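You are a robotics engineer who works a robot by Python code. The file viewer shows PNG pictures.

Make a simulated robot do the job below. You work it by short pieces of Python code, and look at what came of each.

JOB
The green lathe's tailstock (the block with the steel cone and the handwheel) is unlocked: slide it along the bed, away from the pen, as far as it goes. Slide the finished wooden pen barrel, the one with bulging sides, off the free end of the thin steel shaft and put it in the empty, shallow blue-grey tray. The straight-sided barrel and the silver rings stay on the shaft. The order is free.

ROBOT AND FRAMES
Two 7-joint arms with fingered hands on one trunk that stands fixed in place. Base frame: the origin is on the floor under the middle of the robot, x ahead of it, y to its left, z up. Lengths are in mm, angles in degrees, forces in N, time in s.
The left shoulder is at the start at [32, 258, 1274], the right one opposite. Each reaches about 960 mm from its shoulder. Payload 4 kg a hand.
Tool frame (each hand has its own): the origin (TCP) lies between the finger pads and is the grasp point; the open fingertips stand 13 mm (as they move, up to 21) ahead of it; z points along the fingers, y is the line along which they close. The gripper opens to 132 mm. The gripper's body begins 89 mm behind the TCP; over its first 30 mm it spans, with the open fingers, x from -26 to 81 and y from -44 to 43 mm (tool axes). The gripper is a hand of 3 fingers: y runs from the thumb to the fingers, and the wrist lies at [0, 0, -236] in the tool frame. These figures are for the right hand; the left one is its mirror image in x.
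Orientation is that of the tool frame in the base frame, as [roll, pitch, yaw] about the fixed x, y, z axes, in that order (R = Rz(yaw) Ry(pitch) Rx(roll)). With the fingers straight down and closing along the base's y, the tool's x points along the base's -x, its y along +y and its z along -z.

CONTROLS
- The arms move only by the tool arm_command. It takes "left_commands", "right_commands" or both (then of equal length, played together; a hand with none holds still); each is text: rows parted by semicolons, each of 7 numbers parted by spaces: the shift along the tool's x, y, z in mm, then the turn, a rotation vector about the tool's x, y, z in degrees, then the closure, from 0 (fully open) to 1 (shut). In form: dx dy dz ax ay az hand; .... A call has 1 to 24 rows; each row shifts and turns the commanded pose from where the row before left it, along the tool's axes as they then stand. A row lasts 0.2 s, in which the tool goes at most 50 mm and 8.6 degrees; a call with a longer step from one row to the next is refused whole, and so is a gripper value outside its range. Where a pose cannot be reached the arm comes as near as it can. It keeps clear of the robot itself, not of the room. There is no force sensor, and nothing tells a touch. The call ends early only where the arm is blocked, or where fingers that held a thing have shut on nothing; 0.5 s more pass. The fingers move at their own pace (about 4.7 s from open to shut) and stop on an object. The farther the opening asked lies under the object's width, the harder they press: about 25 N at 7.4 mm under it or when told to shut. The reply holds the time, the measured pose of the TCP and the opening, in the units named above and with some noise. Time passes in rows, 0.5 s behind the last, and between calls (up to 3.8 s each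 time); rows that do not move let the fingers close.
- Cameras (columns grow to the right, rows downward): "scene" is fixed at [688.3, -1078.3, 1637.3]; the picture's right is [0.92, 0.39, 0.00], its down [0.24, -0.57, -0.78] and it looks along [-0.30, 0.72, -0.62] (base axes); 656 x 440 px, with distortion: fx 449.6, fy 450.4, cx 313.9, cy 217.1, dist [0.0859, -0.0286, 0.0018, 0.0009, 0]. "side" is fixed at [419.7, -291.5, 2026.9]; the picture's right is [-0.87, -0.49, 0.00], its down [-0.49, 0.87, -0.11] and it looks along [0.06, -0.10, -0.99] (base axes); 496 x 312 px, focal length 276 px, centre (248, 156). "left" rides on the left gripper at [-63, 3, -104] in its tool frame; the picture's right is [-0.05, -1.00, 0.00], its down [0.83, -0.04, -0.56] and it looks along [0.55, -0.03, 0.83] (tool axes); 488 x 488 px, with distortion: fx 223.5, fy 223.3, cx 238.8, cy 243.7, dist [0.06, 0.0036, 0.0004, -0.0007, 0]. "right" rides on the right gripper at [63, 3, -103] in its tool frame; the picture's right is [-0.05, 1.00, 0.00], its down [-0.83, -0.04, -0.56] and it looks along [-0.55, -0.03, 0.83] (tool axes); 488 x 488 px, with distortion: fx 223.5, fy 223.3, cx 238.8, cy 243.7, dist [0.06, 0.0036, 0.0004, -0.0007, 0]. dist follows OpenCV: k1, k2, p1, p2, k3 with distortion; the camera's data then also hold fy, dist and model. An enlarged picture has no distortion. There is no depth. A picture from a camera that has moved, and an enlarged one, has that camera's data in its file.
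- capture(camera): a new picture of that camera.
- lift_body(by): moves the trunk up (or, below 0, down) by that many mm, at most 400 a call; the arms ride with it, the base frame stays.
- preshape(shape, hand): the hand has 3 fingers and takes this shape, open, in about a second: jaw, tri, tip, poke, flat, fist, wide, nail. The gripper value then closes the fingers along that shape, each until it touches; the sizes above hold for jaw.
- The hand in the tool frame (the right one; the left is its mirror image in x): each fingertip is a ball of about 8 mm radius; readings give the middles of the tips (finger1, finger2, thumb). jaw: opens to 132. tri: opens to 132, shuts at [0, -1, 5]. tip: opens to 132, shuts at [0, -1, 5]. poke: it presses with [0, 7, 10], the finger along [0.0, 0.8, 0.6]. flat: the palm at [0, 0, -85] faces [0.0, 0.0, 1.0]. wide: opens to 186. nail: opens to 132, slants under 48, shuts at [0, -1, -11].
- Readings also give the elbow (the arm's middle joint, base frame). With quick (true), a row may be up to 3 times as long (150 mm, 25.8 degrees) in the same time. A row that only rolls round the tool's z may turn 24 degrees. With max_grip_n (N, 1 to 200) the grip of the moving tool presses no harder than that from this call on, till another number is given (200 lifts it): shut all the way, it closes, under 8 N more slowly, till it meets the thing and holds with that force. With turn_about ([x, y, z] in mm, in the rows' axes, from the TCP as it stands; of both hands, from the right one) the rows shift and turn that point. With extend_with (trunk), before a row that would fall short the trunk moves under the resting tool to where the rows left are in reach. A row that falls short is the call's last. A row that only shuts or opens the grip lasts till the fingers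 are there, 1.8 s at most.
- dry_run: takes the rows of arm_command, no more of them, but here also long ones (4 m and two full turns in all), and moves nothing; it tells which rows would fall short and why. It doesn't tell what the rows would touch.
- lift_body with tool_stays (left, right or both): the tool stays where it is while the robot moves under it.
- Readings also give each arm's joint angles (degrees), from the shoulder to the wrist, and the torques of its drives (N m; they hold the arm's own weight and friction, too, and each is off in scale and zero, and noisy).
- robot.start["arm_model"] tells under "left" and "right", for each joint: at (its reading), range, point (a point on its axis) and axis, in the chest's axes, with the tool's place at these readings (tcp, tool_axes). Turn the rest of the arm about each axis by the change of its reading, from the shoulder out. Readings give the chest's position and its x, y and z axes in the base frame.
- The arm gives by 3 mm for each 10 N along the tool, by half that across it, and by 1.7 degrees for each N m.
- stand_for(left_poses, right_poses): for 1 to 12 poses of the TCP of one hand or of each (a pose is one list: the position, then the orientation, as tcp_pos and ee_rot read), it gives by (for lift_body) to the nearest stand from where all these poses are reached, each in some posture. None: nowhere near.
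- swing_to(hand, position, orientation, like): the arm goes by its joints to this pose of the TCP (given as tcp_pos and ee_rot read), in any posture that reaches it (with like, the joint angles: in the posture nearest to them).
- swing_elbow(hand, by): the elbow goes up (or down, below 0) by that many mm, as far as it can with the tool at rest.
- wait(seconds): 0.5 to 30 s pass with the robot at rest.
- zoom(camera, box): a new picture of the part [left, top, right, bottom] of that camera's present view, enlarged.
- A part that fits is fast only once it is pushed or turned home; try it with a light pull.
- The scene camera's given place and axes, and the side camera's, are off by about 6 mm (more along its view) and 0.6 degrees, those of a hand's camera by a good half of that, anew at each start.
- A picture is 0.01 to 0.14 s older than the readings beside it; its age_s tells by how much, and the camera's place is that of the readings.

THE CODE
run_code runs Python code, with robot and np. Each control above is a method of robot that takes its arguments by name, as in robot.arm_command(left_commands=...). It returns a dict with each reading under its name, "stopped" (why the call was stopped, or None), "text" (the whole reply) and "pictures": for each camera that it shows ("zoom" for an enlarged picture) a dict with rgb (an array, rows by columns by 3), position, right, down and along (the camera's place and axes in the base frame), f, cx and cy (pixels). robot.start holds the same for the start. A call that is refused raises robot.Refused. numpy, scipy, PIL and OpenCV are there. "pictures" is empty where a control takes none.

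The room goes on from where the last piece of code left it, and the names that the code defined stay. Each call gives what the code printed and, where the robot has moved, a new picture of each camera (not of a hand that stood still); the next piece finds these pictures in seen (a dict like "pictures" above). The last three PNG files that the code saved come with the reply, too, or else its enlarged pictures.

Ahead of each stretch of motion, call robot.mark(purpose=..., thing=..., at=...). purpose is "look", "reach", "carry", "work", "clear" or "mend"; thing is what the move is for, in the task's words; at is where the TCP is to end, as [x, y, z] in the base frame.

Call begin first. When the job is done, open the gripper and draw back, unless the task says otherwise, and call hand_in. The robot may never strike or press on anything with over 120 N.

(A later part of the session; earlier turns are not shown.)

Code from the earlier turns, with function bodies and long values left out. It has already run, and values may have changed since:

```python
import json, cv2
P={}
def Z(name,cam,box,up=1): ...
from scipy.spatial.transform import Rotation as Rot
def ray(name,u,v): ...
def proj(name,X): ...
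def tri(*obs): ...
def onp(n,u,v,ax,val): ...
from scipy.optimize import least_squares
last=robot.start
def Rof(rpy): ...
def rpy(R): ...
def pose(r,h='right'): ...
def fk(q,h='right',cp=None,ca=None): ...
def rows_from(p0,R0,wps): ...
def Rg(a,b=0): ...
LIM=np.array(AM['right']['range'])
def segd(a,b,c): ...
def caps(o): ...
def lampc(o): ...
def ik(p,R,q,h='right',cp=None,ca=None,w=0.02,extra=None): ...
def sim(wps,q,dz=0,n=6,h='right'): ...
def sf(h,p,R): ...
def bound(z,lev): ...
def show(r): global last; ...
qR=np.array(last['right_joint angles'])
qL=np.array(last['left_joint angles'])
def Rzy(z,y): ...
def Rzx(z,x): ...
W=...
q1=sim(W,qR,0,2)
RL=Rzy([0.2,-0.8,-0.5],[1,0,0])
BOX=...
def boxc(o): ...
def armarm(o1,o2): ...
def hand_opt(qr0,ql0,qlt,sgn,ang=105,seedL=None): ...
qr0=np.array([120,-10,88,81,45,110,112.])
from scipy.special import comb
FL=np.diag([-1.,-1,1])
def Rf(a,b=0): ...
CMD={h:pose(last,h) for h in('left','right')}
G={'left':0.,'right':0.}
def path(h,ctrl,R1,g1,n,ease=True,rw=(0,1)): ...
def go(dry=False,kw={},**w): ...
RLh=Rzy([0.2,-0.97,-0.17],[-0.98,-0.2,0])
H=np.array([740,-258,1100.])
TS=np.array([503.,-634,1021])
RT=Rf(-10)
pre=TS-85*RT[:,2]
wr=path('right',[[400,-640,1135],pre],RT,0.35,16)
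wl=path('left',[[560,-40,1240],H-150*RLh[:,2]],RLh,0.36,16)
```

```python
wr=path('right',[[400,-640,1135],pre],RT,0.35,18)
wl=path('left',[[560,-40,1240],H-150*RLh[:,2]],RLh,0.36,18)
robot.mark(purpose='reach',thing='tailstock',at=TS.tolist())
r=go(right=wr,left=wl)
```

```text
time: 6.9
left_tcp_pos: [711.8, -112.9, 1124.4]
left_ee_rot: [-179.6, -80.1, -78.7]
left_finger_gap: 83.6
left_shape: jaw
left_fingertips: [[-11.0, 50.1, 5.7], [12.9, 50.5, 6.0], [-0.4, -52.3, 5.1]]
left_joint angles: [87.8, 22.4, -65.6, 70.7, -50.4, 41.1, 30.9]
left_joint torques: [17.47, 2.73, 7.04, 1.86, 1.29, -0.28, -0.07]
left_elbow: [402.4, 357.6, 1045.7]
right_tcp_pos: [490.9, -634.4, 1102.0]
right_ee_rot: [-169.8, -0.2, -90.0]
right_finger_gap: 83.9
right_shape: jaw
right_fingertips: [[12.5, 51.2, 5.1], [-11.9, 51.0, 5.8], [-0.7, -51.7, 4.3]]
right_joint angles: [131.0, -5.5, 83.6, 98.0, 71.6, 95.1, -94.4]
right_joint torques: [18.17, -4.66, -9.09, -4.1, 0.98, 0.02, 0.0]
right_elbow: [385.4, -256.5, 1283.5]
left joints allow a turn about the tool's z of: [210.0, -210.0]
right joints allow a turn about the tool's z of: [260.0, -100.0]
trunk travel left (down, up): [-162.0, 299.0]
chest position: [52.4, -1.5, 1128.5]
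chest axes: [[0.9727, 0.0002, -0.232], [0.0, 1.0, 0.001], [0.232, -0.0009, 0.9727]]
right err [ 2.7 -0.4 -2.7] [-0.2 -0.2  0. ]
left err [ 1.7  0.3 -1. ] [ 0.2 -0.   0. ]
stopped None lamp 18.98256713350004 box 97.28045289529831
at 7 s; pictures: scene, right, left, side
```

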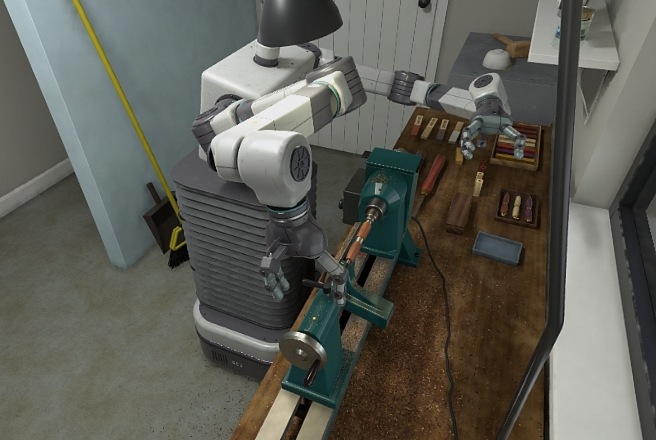

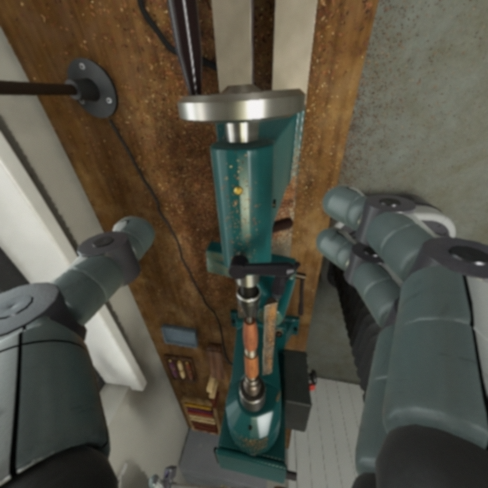

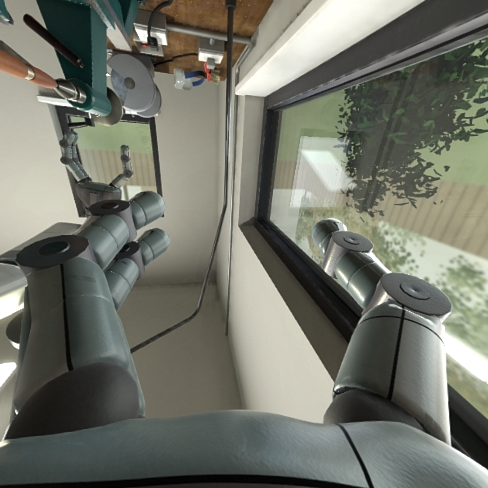

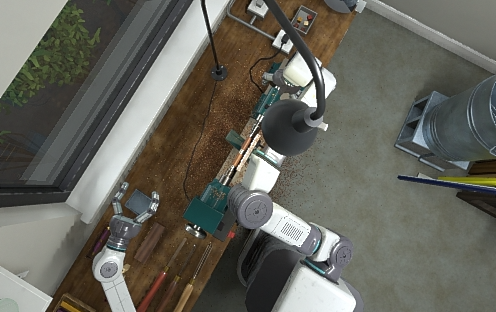

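```python
CMD={h:pose(last,h) for h in('left','right')}
LOG={}
def keep(tag):
    for k,p in seen.items(): P[tag+'_'+k]=p
    LOG[tag]=last
keep('a')
print('oil',tri(('a_right',238,190),('r4',380,719),('r2',629,730)))
print('lever',tri(('a_right',239,266),('r4',593,797),('r2',806,778)))
for u,v in ((213,147),(273,146),(243,146),(178,108),(305,104)): print(onp('a_right',u,v,2,1019))
Z('r5','right',[212,290,292,370],2)
Z('r6','right',[300,165,420,285],1.5)
Z('l3','left',[0,30,160,190],2)
```

```text
oil (array([ 502.6, -637.8, 1043.5]), array([0.8, 1.6, 1.4]))
lever (array([ 501.4, -580. , 1065.8]), array([2.1, 2.2, 0.6]))
[ 526.1 -664.2 1019. ]
[ 478.9 -664.  1019. ]
[ 501.9 -664.6 1019. ]
[ 549.4 -690.7 1019. ]
[ 458.7 -689.1 1019. ]
r5 {'f': 1370.7, 'cx': 163.4, 'cy': -277.5, 'rgb': (488, 488, 3)}
r6 {'f': 916.1, 'cx': -238.4, 'cy': 319.4, 'rgb': (488, 488, 3)}
l3 {'f': 718.8, 'cx': 722.7, 'cy': 649.9, 'rgb': (488, 488, 3)}
at 7 s; pictures: r5.png, r6.png, l3.png
```

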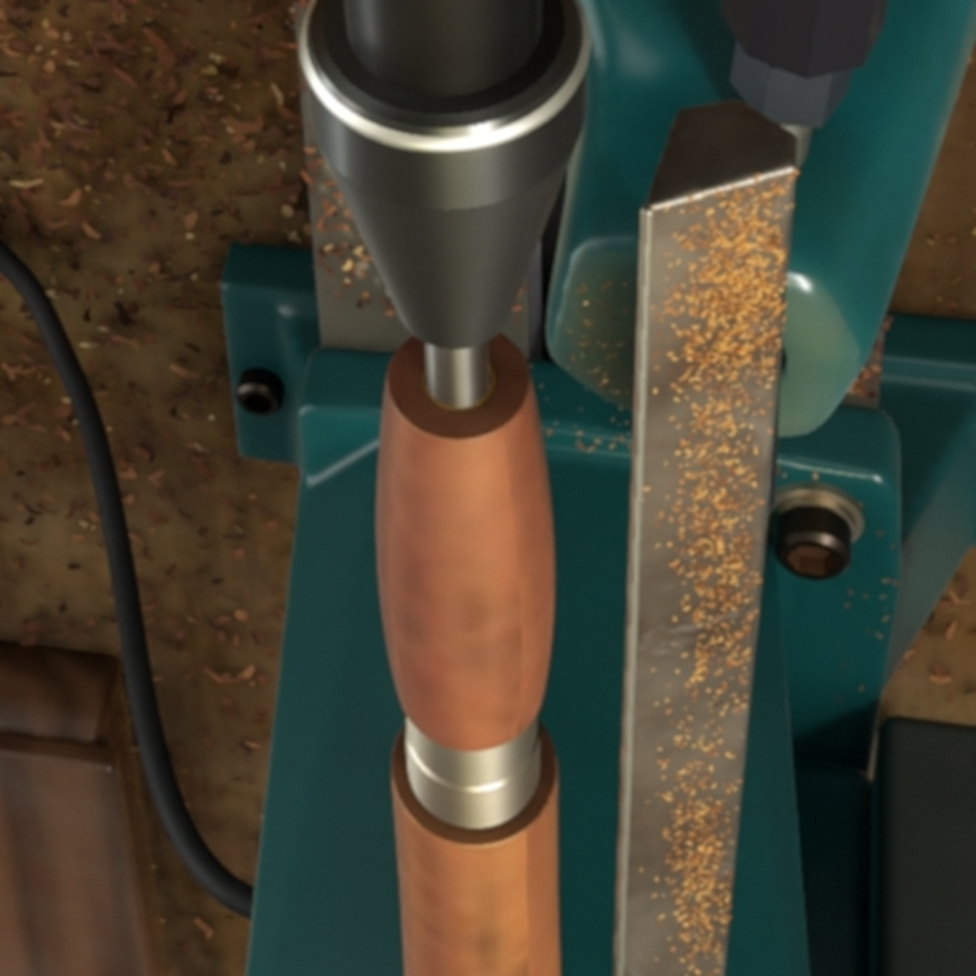

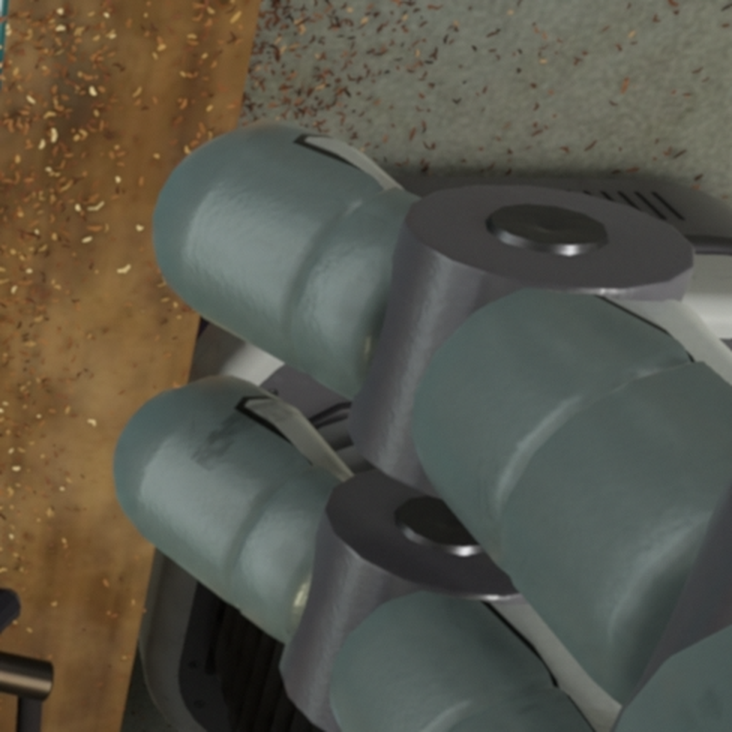

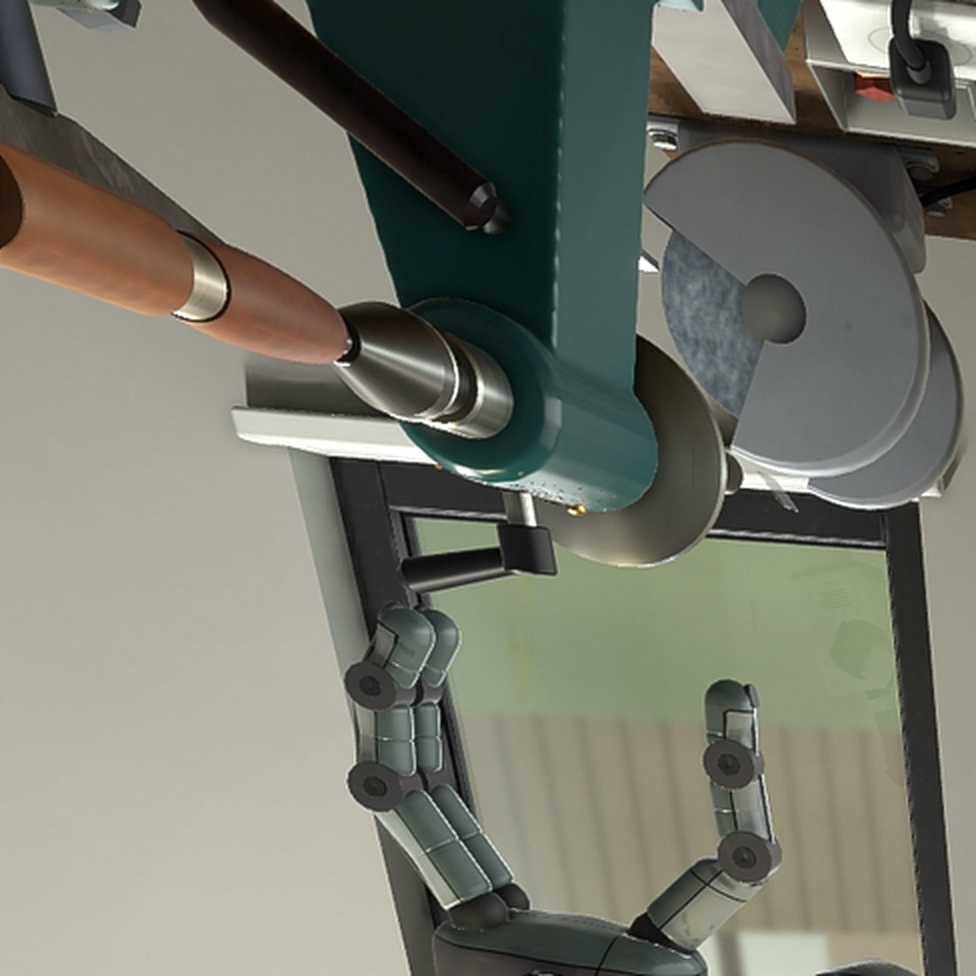

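```python
TS=np.array([501.5,-635,1021])
robot.mark(purpose='reach',thing='tailstock',at=TS.tolist())
wr=path('right',[TS],RT,0.45,6)
wr+=[(TS,RT,0.75)]+[(TS,RT,0.75)]*2
r=go(right=wr)
```

```text
time: 10.2
left_tcp_pos: [711.9, -112.8, 1124.4]
left_ee_rot: [-179.6, -80.1, -78.7]
left_finger_gap: 83.6
left_shape: jaw
left_fingertips: [[-11.0, 50.1, 5.7], [12.9, 50.5, 6.0], [-0.4, -52.3, 5.1]]
left_joint angles: [87.8, 22.4, -65.6, 70.7, -50.4, 41.1, 30.9]
left_joint torques: [17.55, 2.07, 7.09, 2.04, 1.24, -0.41, 0.01]
left_elbow: [402.4, 357.6, 1045.7]
right_tcp_pos: [500.4, -635.5, 1020.7]
right_ee_rot: [-170.5, 0.0, -89.9]
right_finger_gap: 43.2
right_shape: jaw
right_fingertips: [[12.1, 30.1, 4.4], [-12.1, 30.1, 5.0], [-0.3, -28.7, 2.8]]
right_joint angles: [125.3, -6.1, 89.7, 102.6, 77.7, 88.7, -96.4]
right_joint torques: [20.0, -4.08, -10.49, -4.24, 1.53, 0.03, -0.06]
right_elbow: [400.4, -252.8, 1249.2]
right joints allow a turn about the tool's z of: [270.0, -80.0]
trunk travel left (down, up): [-162.0, 299.0]
chest position: [52.6, -1.6, 1128.4]
chest axes: [[0.9727, 0.0002, -0.2321], [0.0, 1.0, 0.0011], [0.2321, -0.001, 0.9727]]
right err [-1.1 -0.5 -0.3] [-0.   0.5  0.1]
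stopped None lamp 79.21323575162606 box 24.387062068353586
at 10 s; pictures: scene, right, side
```

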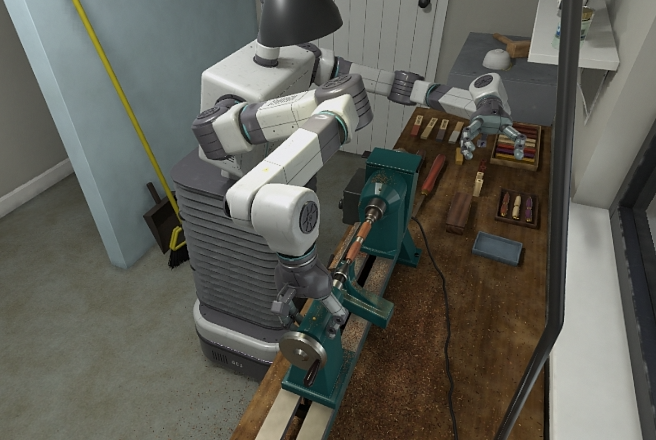

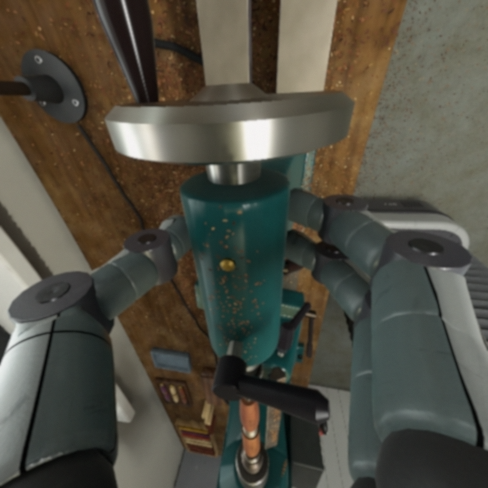

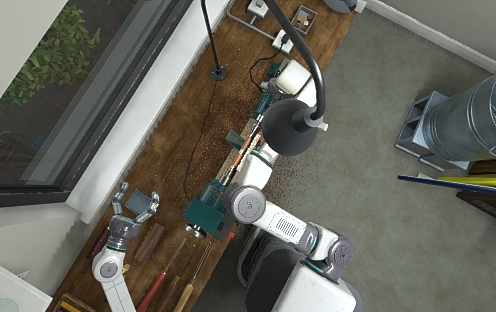

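```python
keep('b')
def oil(rgb):
    a=rgb.astype(float)[225:345,195:265]
    m=((a[...,0]>110)&(a[...,0]-a[...,2]>55)&(a[...,1]>0.7*a[...,0])).astype(np.float32)
    s=cv2.GaussianBlur(m,(0,0),4);v,u=np.unravel_index(s.argmax(),s.shape);return np.array([u+195,v+225])
o0=oil(seen['right']['rgb']);print(o0)
def brief(r,h='right'): print(r['time'],r[h+'_tcp_pos'],r[h+'_ee_rot'],r[h+'_finger_gap'],r[h+'_fingertips'],r[h+'_joint angles'],r[h+'_joint torques'],r[h+'_elbow'])
def show(r):
    global last
    last=r
robot.mark(purpose='work',thing='tailstock',at=[501,-800,1021])
r=go(right=path('right',[CMD['right'][0]+[-0.7,-20,0]],RT,0.75,3));brief(r)
o1=oil(r['pictures']['right']['rgb']);print(o1)
if abs(o1[1]-o0[1])<7 and not r['stopped']:
    r=go(right=path('right',[CMD['right'][0]+[0,-70,0]],RT,0.75,7));brief(r)
    print(oil(r['pictures']['right']['rgb']))
```

```text
[225 264]
right err [-0.4  1.9  0.2] [0.1 0.5 0.1]
stopped None lamp 77.85939288451414 box 15.088339188727076
11.4 [500.4, -653.1, 1021.2] [-170.5, 0.1, -89.9] 43.2 [[12.1, 30.1, 4.4], [-12.1, 30.1, 5.0], [-0.3, -28.7, 2.8]] [125.7, -2.8, 90.2, 99.2, 77.3, 88.5, -96.2] [20.44, -3.11, -12.04, -4.03, 1.87, -1.31, -0.09] [401.6, -275.8, 1253.9]
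Traceback (most recent call last):
  File "code17", line 14, in <module>
    o1=oil(r['pictures']['right']['rgb']);print(o1)
           ~~~~~~~~~~~~~^^^^^^^^^
KeyError: 'right'
at 11 s; pictures: scene, right, side
```

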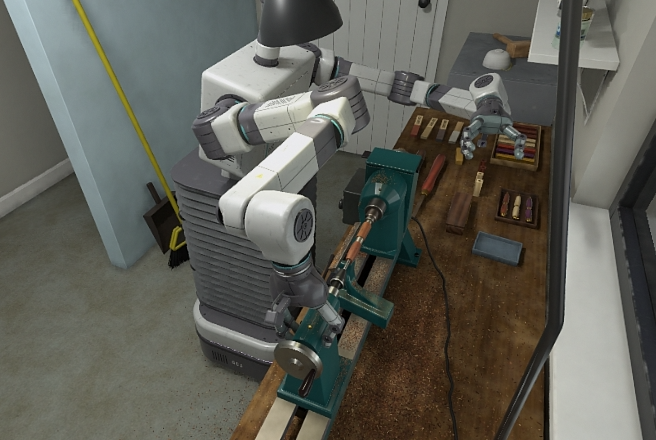

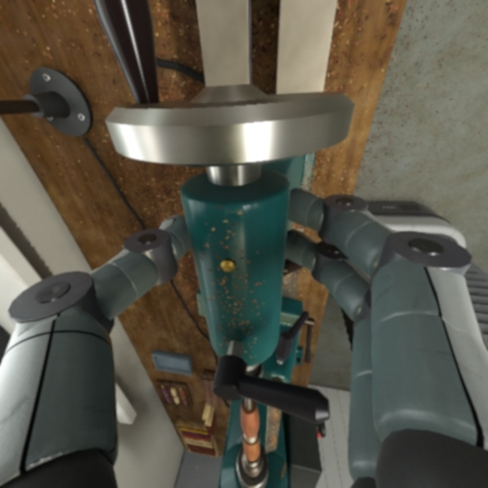

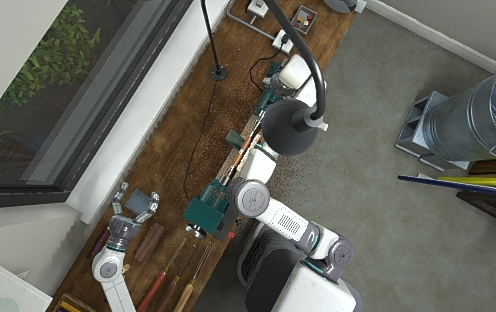

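```python
def step(dy,n):
    r=go(right=path('right',[CMD['right'][0]+[0,-dy,0]],RT,0.75,n));brief(r)
    c=robot.capture(camera='right')['pictures']['right'];o=oil(c['rgb']);lag=r['right_tcp_pos'][1]-CMD['right'][0][1]
    print('oil',o,'lag',lag)
    return abs(o[1]-o0[1])<5 and lag<3.5 and not r['stopped']
ok=step(72,6)
k=0
while ok and k<6:
    ok=step(18,2);k+=1
```

```text
right err [-0.7  1.1 -1.5] [0.2 0.4 0. ]
stopped None lamp 70.34805281300649 box 9.03820987982931
13.0 [500.1, -725.9, 1019.5] [-170.4, 0.2, -90.0] 43.2 [[12.1, 30.1, 4.4], [-12.1, 30.1, 5.0], [-0.3, -28.7, 2.8]] [125.3, 9.7, 89.8, 85.0, 77.6, 89.3, -94.7] [19.82, -3.54, -11.49, -4.0, 1.71, -1.6, -0.12] [390.3, -348.2, 1247.1]
oil [227 266] lag 1.1000000000000227
right err [-0.2  0.4  0.9] [0.1 0.4 0. ]
stopped None lamp 63.35253480623271 box 9.11360829737714
13.7 [500.6, -744.6, 1021.9] [-170.4, 0.1, -90.0] 43.2 [[12.1, 30.1, 4.4], [-12.1, 30.1, 5.0], [-0.3, -28.7, 2.8]] [125.2, 13.1, 89.7, 80.7, 77.8, 89.5, -93.8] [19.84, -4.5, -11.06, -3.19, 1.4, -1.45, -0.11] [385.4, -366.2, 1244.3]
oil [227 266] lag 0.39999999999997726
right err [-1.1  1.   0.8] [0.1 0.4 0. ]
stopped None lamp 59.080732919756656 box 9.659668825012432
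14.5 [499.7, -762.0, 1021.8] [-170.4, 0.1, -90.0] 43.2 [[12.1, 30.1, 4.4], [-12.1, 30.1, 5.0], [-0.3, -28.7, 2.8]] [125.2, 16.4, 89.6, 76.4, 77.9, 89.8, -92.9] [19.65, -4.95, -10.92, -2.95, 1.34, -1.52, -0.12] [379.0, -386.0, 1237.1]
oil [226 266] lag 1.0
right err [0.3 1.9 0.2] [ 0.1  0.4 -0.1]
stopped None lamp 57.90066694527488 box 10.005104132170118
15.4 [501.1, -779.1, 1021.2] [-170.4, 0.1, -90.1] 43.2 [[12.1, 30.1, 4.4], [-12.1, 30.1, 5.0], [-0.3, -28.7, 2.8]] [125.1, 20.0, 89.5, 71.4, 78.1, 90.2, -91.5] [19.72, -5.0, -10.43, -3.09, 1.56, -1.48, -0.1] [371.8, -402.0, 1236.5]
oil [227 266] lag 1.8999999999999773
right err [-0.8  1.6  0.1] [ 0.1  0.4 -0.1]
stopped None lamp 60.760501016687016 box 9.560118462009541
16.2 [500.0, -797.4, 1021.1] [-170.4, 0.1, -90.1] 43.1 [[12.1, 30.1, 4.4], [-12.1, 30.1, 5.0], [-0.3, -28.7, 2.8]] [125.0, 24.0, 89.4, 65.8, 78.2, 90.7, -89.9] [19.13, -6.3, -9.87, -3.72, 1.64, -1.39, -0.12] [362.0, -424.1, 1231.6]
oil [227 266] lag 1.6000000000000227
right err [-0.7  5.5  2. ] [0.3 0.4 0. ]
stopped None lamp 67.85881449467493 box 9.4173451513509
17.1 [500.1, -811.5, 1023.0] [-170.4, 0.3, -90.0] 42.9 [[12.1, 30.1, 4.4], [-12.1, 30.1, 5.0], [-0.2, -27.6, 3.6]] [124.8, 28.0, 89.3, 59.9, 78.4, 91.3, -88.0] [18.79, -3.26, -10.94, -3.51, 1.98, -4.08, -0.18] [350.1, -447.3, 1229.1]
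oil [229 276] lag 5.5
at 17 s; pictures: scene, right, side
```

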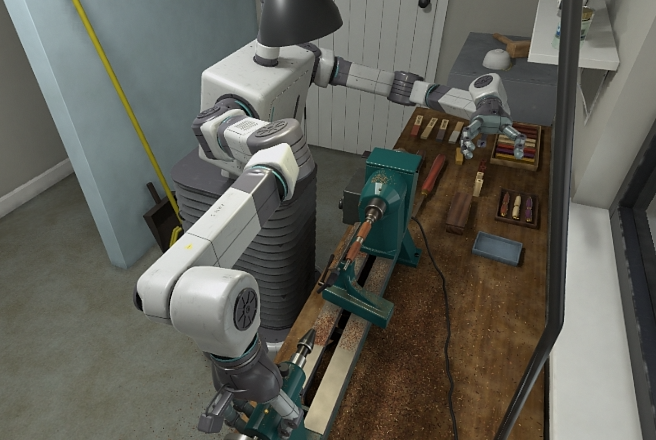

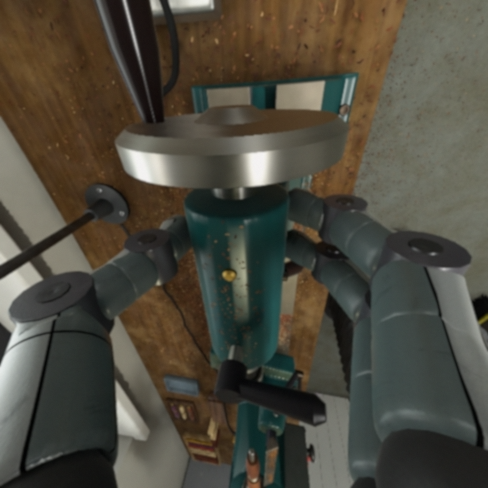

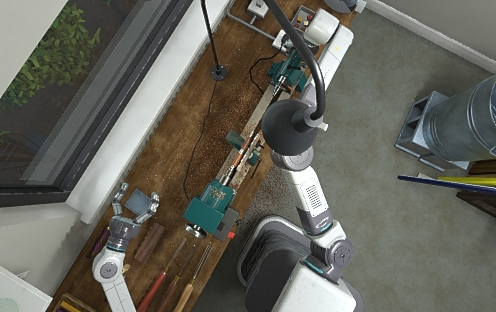

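```python
keep('c')
print(onp('b_right',227,266,2,1043.5),onp('c_right',229,276,2,1043.5))
Z('sd6','side',[255,35,335,115],2)
Z('sc7','scene',[290,235,400,365],1.5)
Z('l4','left',[0,10,180,190],2)
```

```text
[ 501.8 -632.7 1043.5] [ 500.9 -804.2 1043.5]
sd6 {'f': 1075.2, 'cx': 64.7, 'cy': 471.9, 'rgb': (312, 496, 3)}
sc7 {'f': 1556.0, 'cx': 220.8, 'cy': -61.8, 'rgb': (444, 656, 3)}
l4 {'f': 644.0, 'cx': 645.2, 'cy': 633.0, 'rgb': (488, 488, 3)}
at 17 s; pictures: sd6.png, sc7.png, l4.png
```

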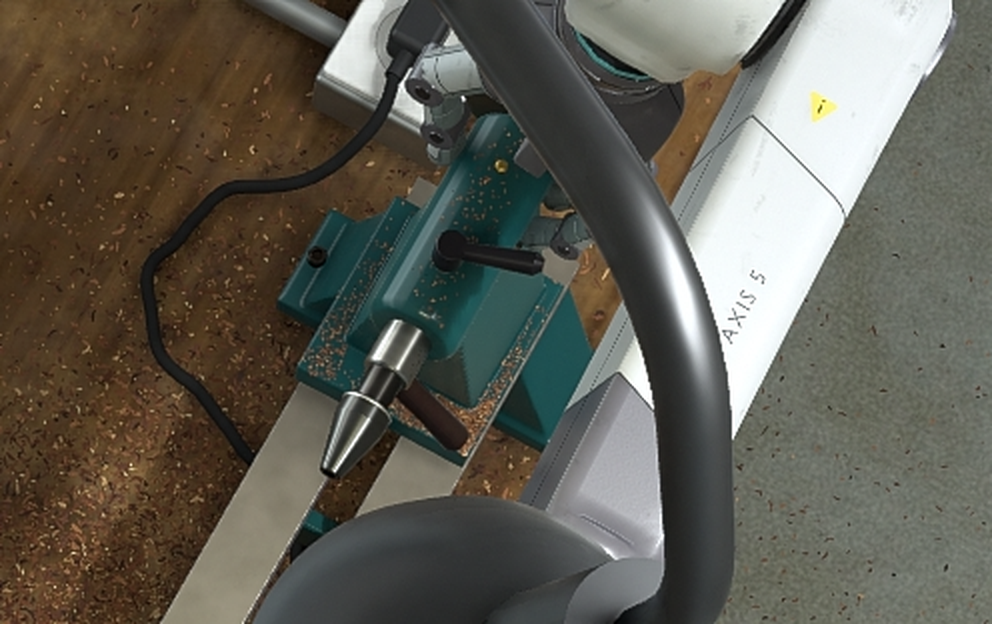

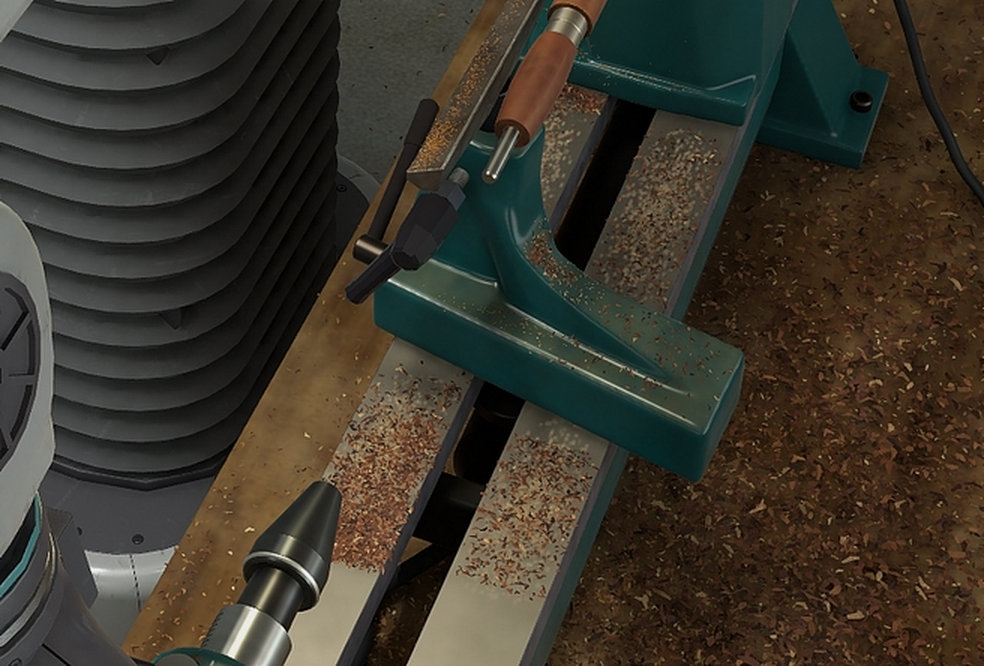

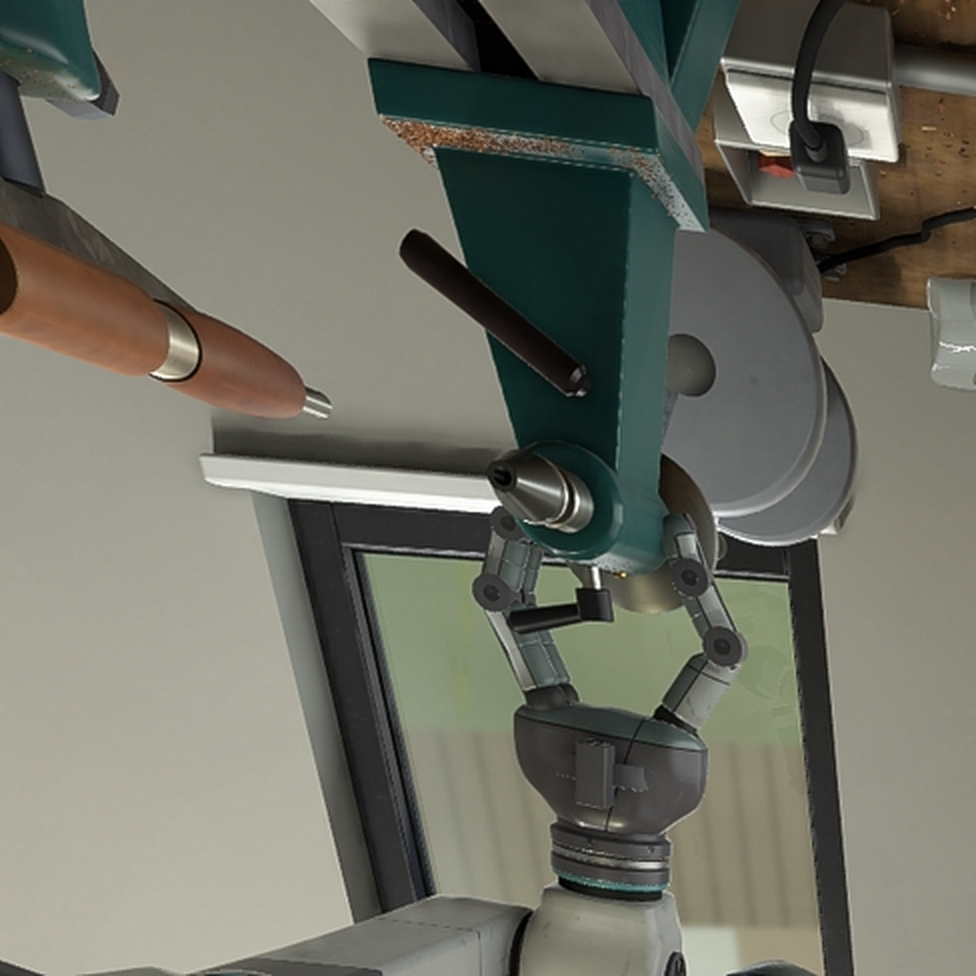

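```python
print('shaft end',onp('sc7',490,177,2,1016.5),'barrel end',onp('sc7',512,133,2,1016.5))
print(tri(('r5',458,383),('r1',540,513)))
print('rest',tri(('r5',645,209),('r1',420,444),('r4',873,576)))
B=np.array([502.5,-428.5,1017.5]);RB=Rf(30)
preB=B-50*RB[:,2]
sv=dict(CMD)
p=CMD['right'][0]+[0,4,0]
w1=[(p,RT,0.47),(p,RT,0.47),(p,RT,0.47),(p,RT,0.47)]
up=p-78*RT[:,2]
w1+=[(p-12*RT[:,2],RT,0.47),(p-38*RT[:,2]+[0,2,0],RT,0.47),(p-66*RT[:,2]+[0,6,0],RT,0.47),(p-86*RT[:,2]+[0,16,0],RT,0.47)]
CMD['right']=w1[-1][:2]
w2=path('right',[[492,-740,1122],[500,-640,1085],[530,-440,1066],preB],RB,0.68,14,rw=(0.25,1))
CMD=sv
for w in w1+w2: print(w[0],rpy(w[1]))
d=go(True,right=w1+w2)
q=np.array(last['right_joint angles'])
for w in (w1+w2)[3:]:
    q,e=ik(w[0],w[1],q,extra=lambda o:[0.05*(o[2][3][2]-min(1330,o[2][5][2]+30))])
    o=fk(q);print(q,o[2][3],o[2][5],'%.0f'%lampc(o))
```

```text
shaft end [ 501.7 -480.6 1016.5] barrel end [ 501.4 -455.  1016.5]
(array([ 501.3, -456. , 1019. ]), array([1.9, 1.9]))
rest (array([ 482.2, -483. , 1017. ]), array([1.4, 1.9, 0.6]))
[ 500.8 -813.  1021. ] [-170.    0.  -90.]
[ 500.8 -813.  1021. ] [-170.    0.  -90.]
[ 500.8 -813.  1021. ] [-170.    0.  -90.]
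[ 500.8 -813.  1021. ] [-170.    0.  -90.]
[ 498.7 -813.  1032.8] [-170.    0.  -90.]
[ 494.2 -811.  1058.4] [-170.    0.  -90.]
[ 489.3 -807.  1086. ] [-170.    0.  -90.]
[ 485.9 -797.  1105.7] [-170.    0.  -90.]
[ 486.7 -789.4 1107.5] [-170.    0.  -90.]
[ 488.4 -772.3 1109.3] [-170.    0.  -90.]
[ 490.9 -747.5 1108.7] [-170.    0.  -90.]
[ 494.  -718.6 1105.8] [-170.4    0.   -90. ]
[ 497.6 -685.9 1101.2] [-174.7    0.   -90. ]
[ 501.8 -649.9 1095.5] [-179.    0.  -90.]
[ 506.3 -611.6 1089.3] [176.7   0.  -90. ]
[ 511.2 -572.3 1083. ] [172.4   0.  -90. ]
[ 516.  -533.5 1077. ] [168.1   0.  -90. ]
[ 520.5 -497.4 1071.6] [163.8   0.  -90. ]
[ 524.3 -466.2 1067.1] [159.5   0.  -90. ]
[ 526.8 -442.5 1063.6] [155.2   0.  -90. ]
[ 527.6 -431.1 1061.6] [151.7   0.  -90. ]
[ 527.5 -428.5 1060.8] [150.   0. -90.]
every row is in reach
right fingertips at the last pose, as now bent (base frame): [[498.0, -441.0, 1074.0], [498.0, -417.0, 1074.0], [549.0, -429.0, 1047.0]]
[140.1  32.1 106.   56.4  53.6  79.4 -81.6] [ 309.9 -460.5 1278.3] [ 459.7 -813.  1253.8] 67
[145.7  34.2 110.5  54.4  44.4  77.9 -78.2] [ 289.8 -469.6 1292.7] [ 457.6 -813.  1265.6] 69
[153.4  36.9 116.1  51.1  31.8  78.1 -73. ] [ 261.  -480.9 1308.9] [ 453.1 -811.  1291.2] 66
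[157.1  37.  116.9  49.4  27.5  80.3 -71. ] [ 249.  -481.2 1319.2] [ 448.2 -807.  1318.8] 62
[158.6  34.3 114.9  51.5  28.2  81.5 -71.4] [ 248.4 -469.5 1332.2] [ 444.8 -797.  1338.5] 52
[154.5  29.9 108.4  55.9  38.   82.5 -75.7] [ 270.2 -449.3 1334.1] [ 445.6 -789.4 1340.3] 44
[149.1  23.6 101.2  62.9  48.9  84.4 -80.9] [ 299.9 -418.5 1332.3] [ 447.3 -772.4 1342.1] 26
[145.5  17.4  97.3  70.6  55.1  85.4 -84.4] [ 322.9 -385.5 1331. ] [ 449.9 -747.5 1341.5] 11
[143.4  11.5  95.7  77.7  58.   85.8 -86.3] [ 338.8 -352.6 1330.5] [ 454.7 -718.6 1338.9] 3
[142.3   6.5  96.2  80.9  55.1  86.5 -84.3] [ 348.6 -323.8 1329.9] [ 475.9 -685.9 1336.6] -1
[141.8   1.4  97.6  84.   51.7  86.9 -81.7] [ 354.8 -293.9 1329.8] [ 497.7 -649.9 1331.9] 1
[141.7  -3.5  99.7  86.5  47.9  87.5 -78.3] [ 357.5 -264.4 1329.8] [ 520.1 -611.6 1325.3] 9
[142.   -8.  102.6  88.3  44.1  88.4 -74.2] [ 357.2 -237.2 1329.7] [ 542.6 -572.3 1317.3] 23
[142.6 -11.8 106.   89.   40.2  89.8 -69.6] [ 354.7 -214.2 1329.6] [ 564.9 -533.6 1308.3] 42
[142.9 -14.8 109.5  88.8  36.8  91.8 -65. ] [ 352.4 -196.2 1328.3] [ 586.6 -497.4 1298.6] 64
[141.4 -17.6 110.5  87.8  35.5  95.3 -62.1] [ 355.6 -179.5 1318.5] [ 607.2 -466.2 1288.5] 90
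[139.6 -19.3 111.1  85.9  34.2  99.1 -59.9] [ 360.  -169.5 1308.2] [ 626.1 -442.6 1278.1] 113
[137.9 -19.8 111.1  83.8  33.  102.1 -58.8] [ 364.8 -167.  1299.8] [ 639.6 -431.2 1269.8] 127
[137.  -19.6 110.9  82.6  32.4 103.5 -58.5] [ 367.7 -167.8 1295.6] [ 645.7 -428.5 1265.5] 133
at 17 s; pictures: scene, side
```

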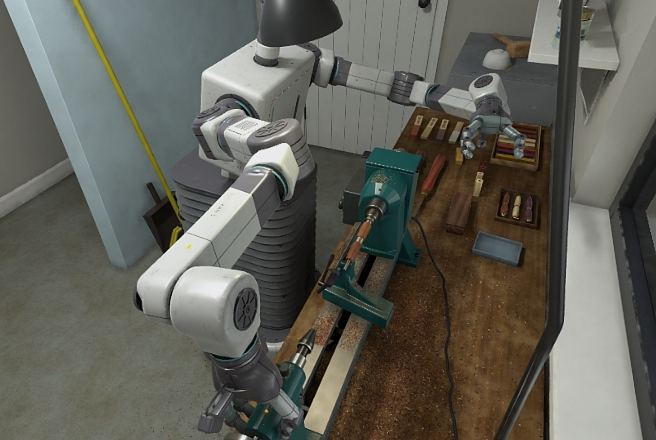

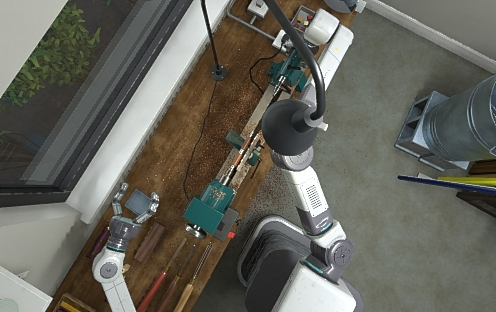

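```python
p=CMD['right'][0]+[0,4,0]
w1=[(p,RT,0.66),(p,RT,0.5)]+[(a,b,0.5) for a,b,c in w1[4:]]
robot.mark(purpose='clear',thing='tailstock',at=w1[-1][0].tolist())
r=go(right=w1[:2]);brief(r)
robot.mark(purpose='reach',thing='finished wooden pen barrel',at=(B-5*RB[:,2]).tolist())
r=go(right=w1[2:]+w2);brief(r)
Z('r7','right',[185,190,305,310],2)
Z('l5','left',[0,30,120,150],2)
Z('sc8','scene',[320,205,400,290],1.5)
```

```text
right err [-2.2 -0.6  3.6] [-0.1  0.5 -0. ]
stopped None lamp 64.6640941275194 box 12.593671731335007
19.1 [498.6, -813.6, 1024.6] [-170.5, -0.1, -90.0] 65.8 [[12.0, 41.4, 5.3], [-12.3, 40.8, 5.2], [0.1, -41.7, 3.4]] [125.2, 27.1, 88.9, 61.4, 78.3, 91.0, -88.8] [18.11, -6.52, -8.27, -3.47, 0.86, 0.15, -0.06] [350.6, -439.8, 1228.6]
right err [-2.  -0.3  2.4] [-0.2  0.3 -0.1]
stopped None lamp 105.90729461192842 box 83.71668430223843
24.4 [525.5, -428.8, 1063.2] [149.7, -0.2, -90.1] 41.4 [[12.7, 29.7, 4.7], [-11.5, 29.0, 5.4], [-0.1, -30.1, 4.1]] [145.6, -15.3, 122.5, 82.2, 23.2, 99.9, -51.3] [20.71, -1.1, -6.89, -6.35, 0.4, 0.28, -0.07] [342.6, -192.5, 1331.5]
r7 {'f': 912.0, 'cx': 218.9, 'cy': 218.7, 'rgb': (488, 488, 3)}
l5 {'f': 963.7, 'cx': 962.4, 'cy': 864.7, 'rgb': (488, 488, 3)}
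sc8 {'f': 2357.2, 'cx': 87.0, 'cy': 63.4, 'rgb': (444, 656, 3)}
at 24 s; pictures: scene, right, side, r7.png, l5.png, sc8.png
```

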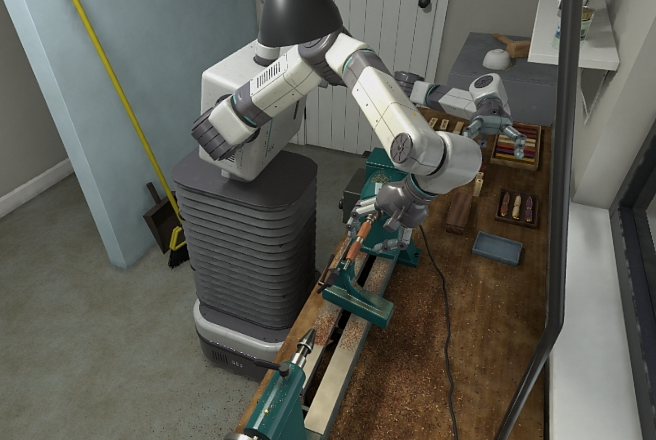

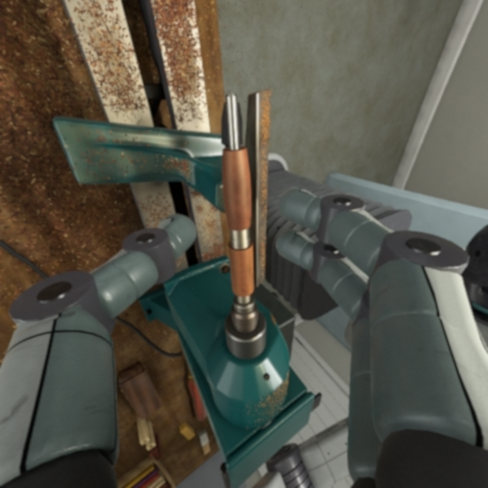

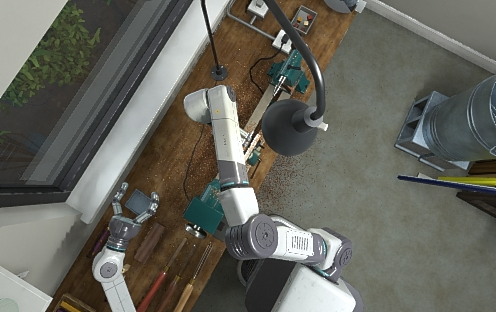

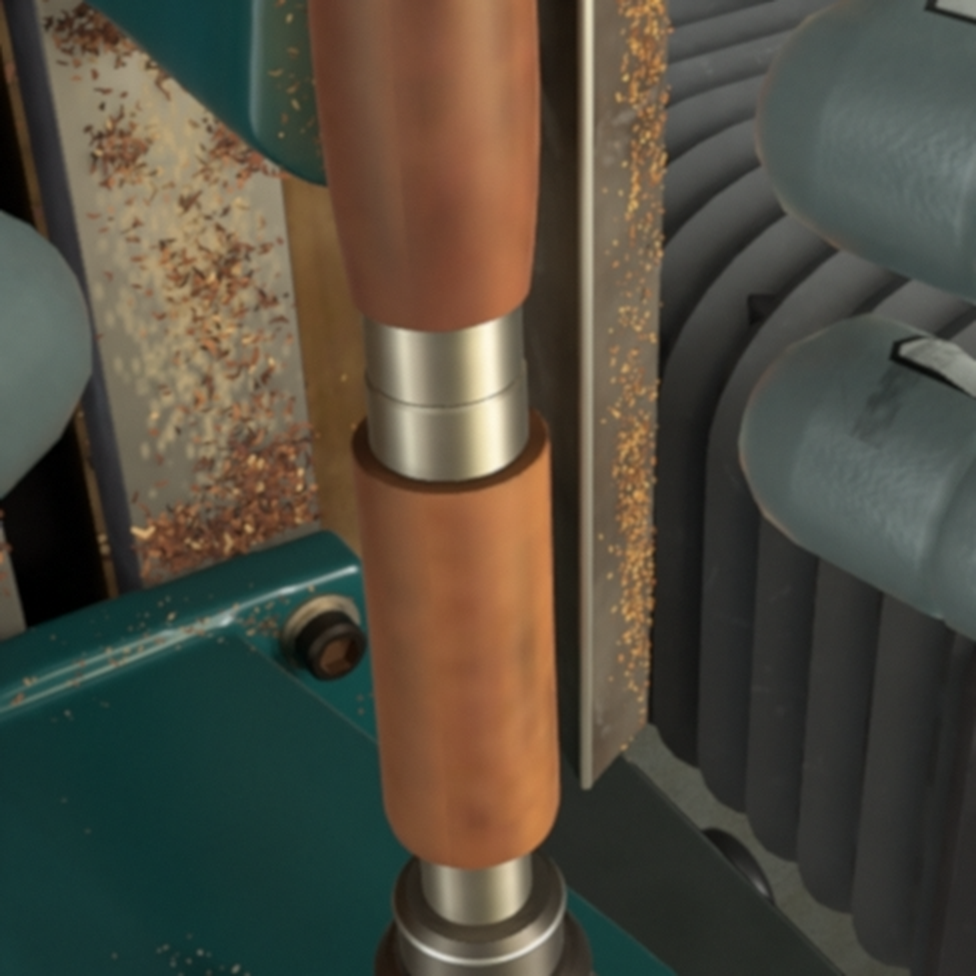

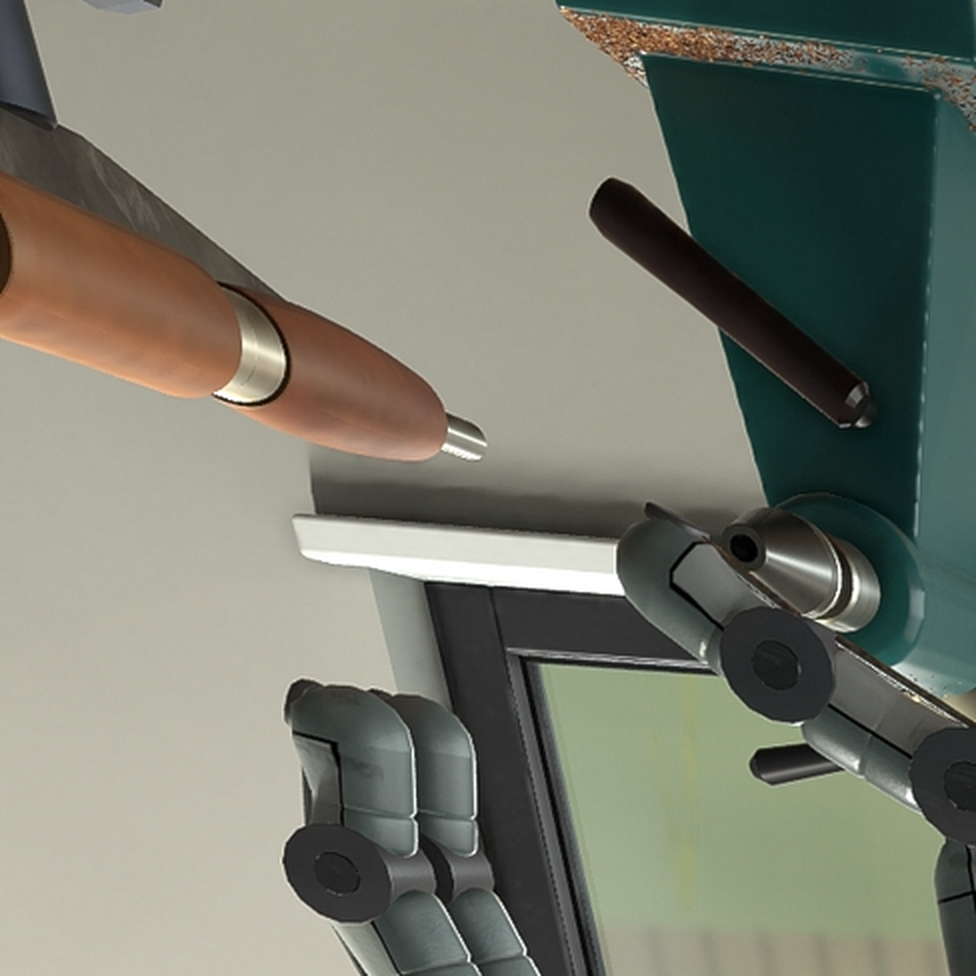

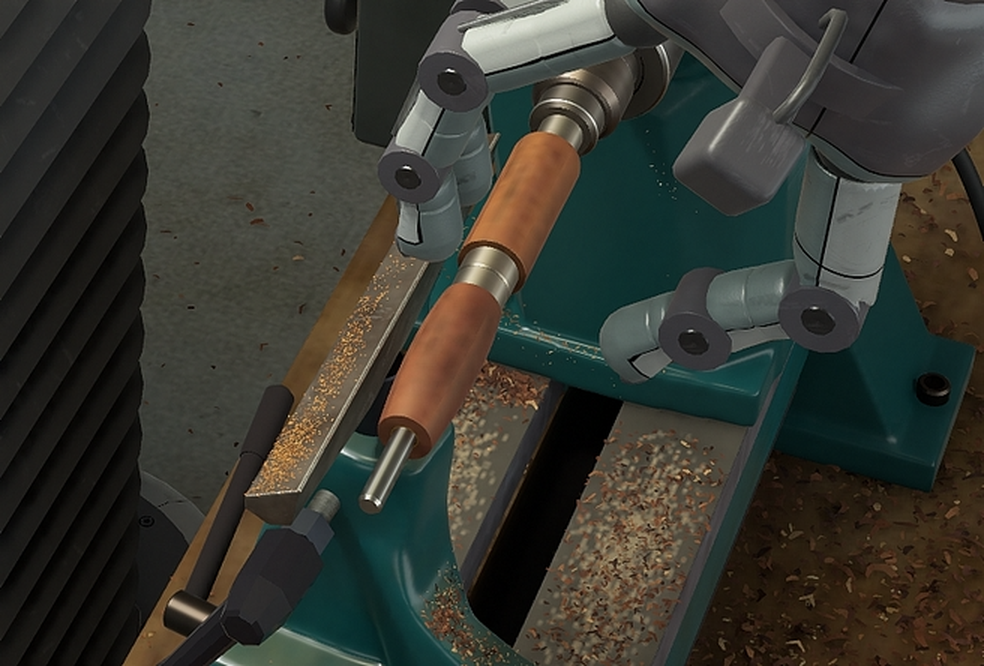

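```python
keep('d')
Z('r8','right',[185,80,305,200],2)
Z('r9','right',[150,160,330,300],2)
Z('r10','right',[215,320,315,420],1.5)
```

```text
r8 {'f': 915.0, 'cx': 218.8, 'cy': 658.2, 'rgb': (488, 488, 3)}
r9 {'f': 611.7, 'cx': 240.5, 'cy': 280.9, 'rgb': (488, 488, 3)}
r10 {'f': 1103.9, 'cx': 116.3, 'cy': -362.0, 'rgb': (488, 488, 3)}
at 24 s; pictures: r8.png, r9.png, r10.png
```

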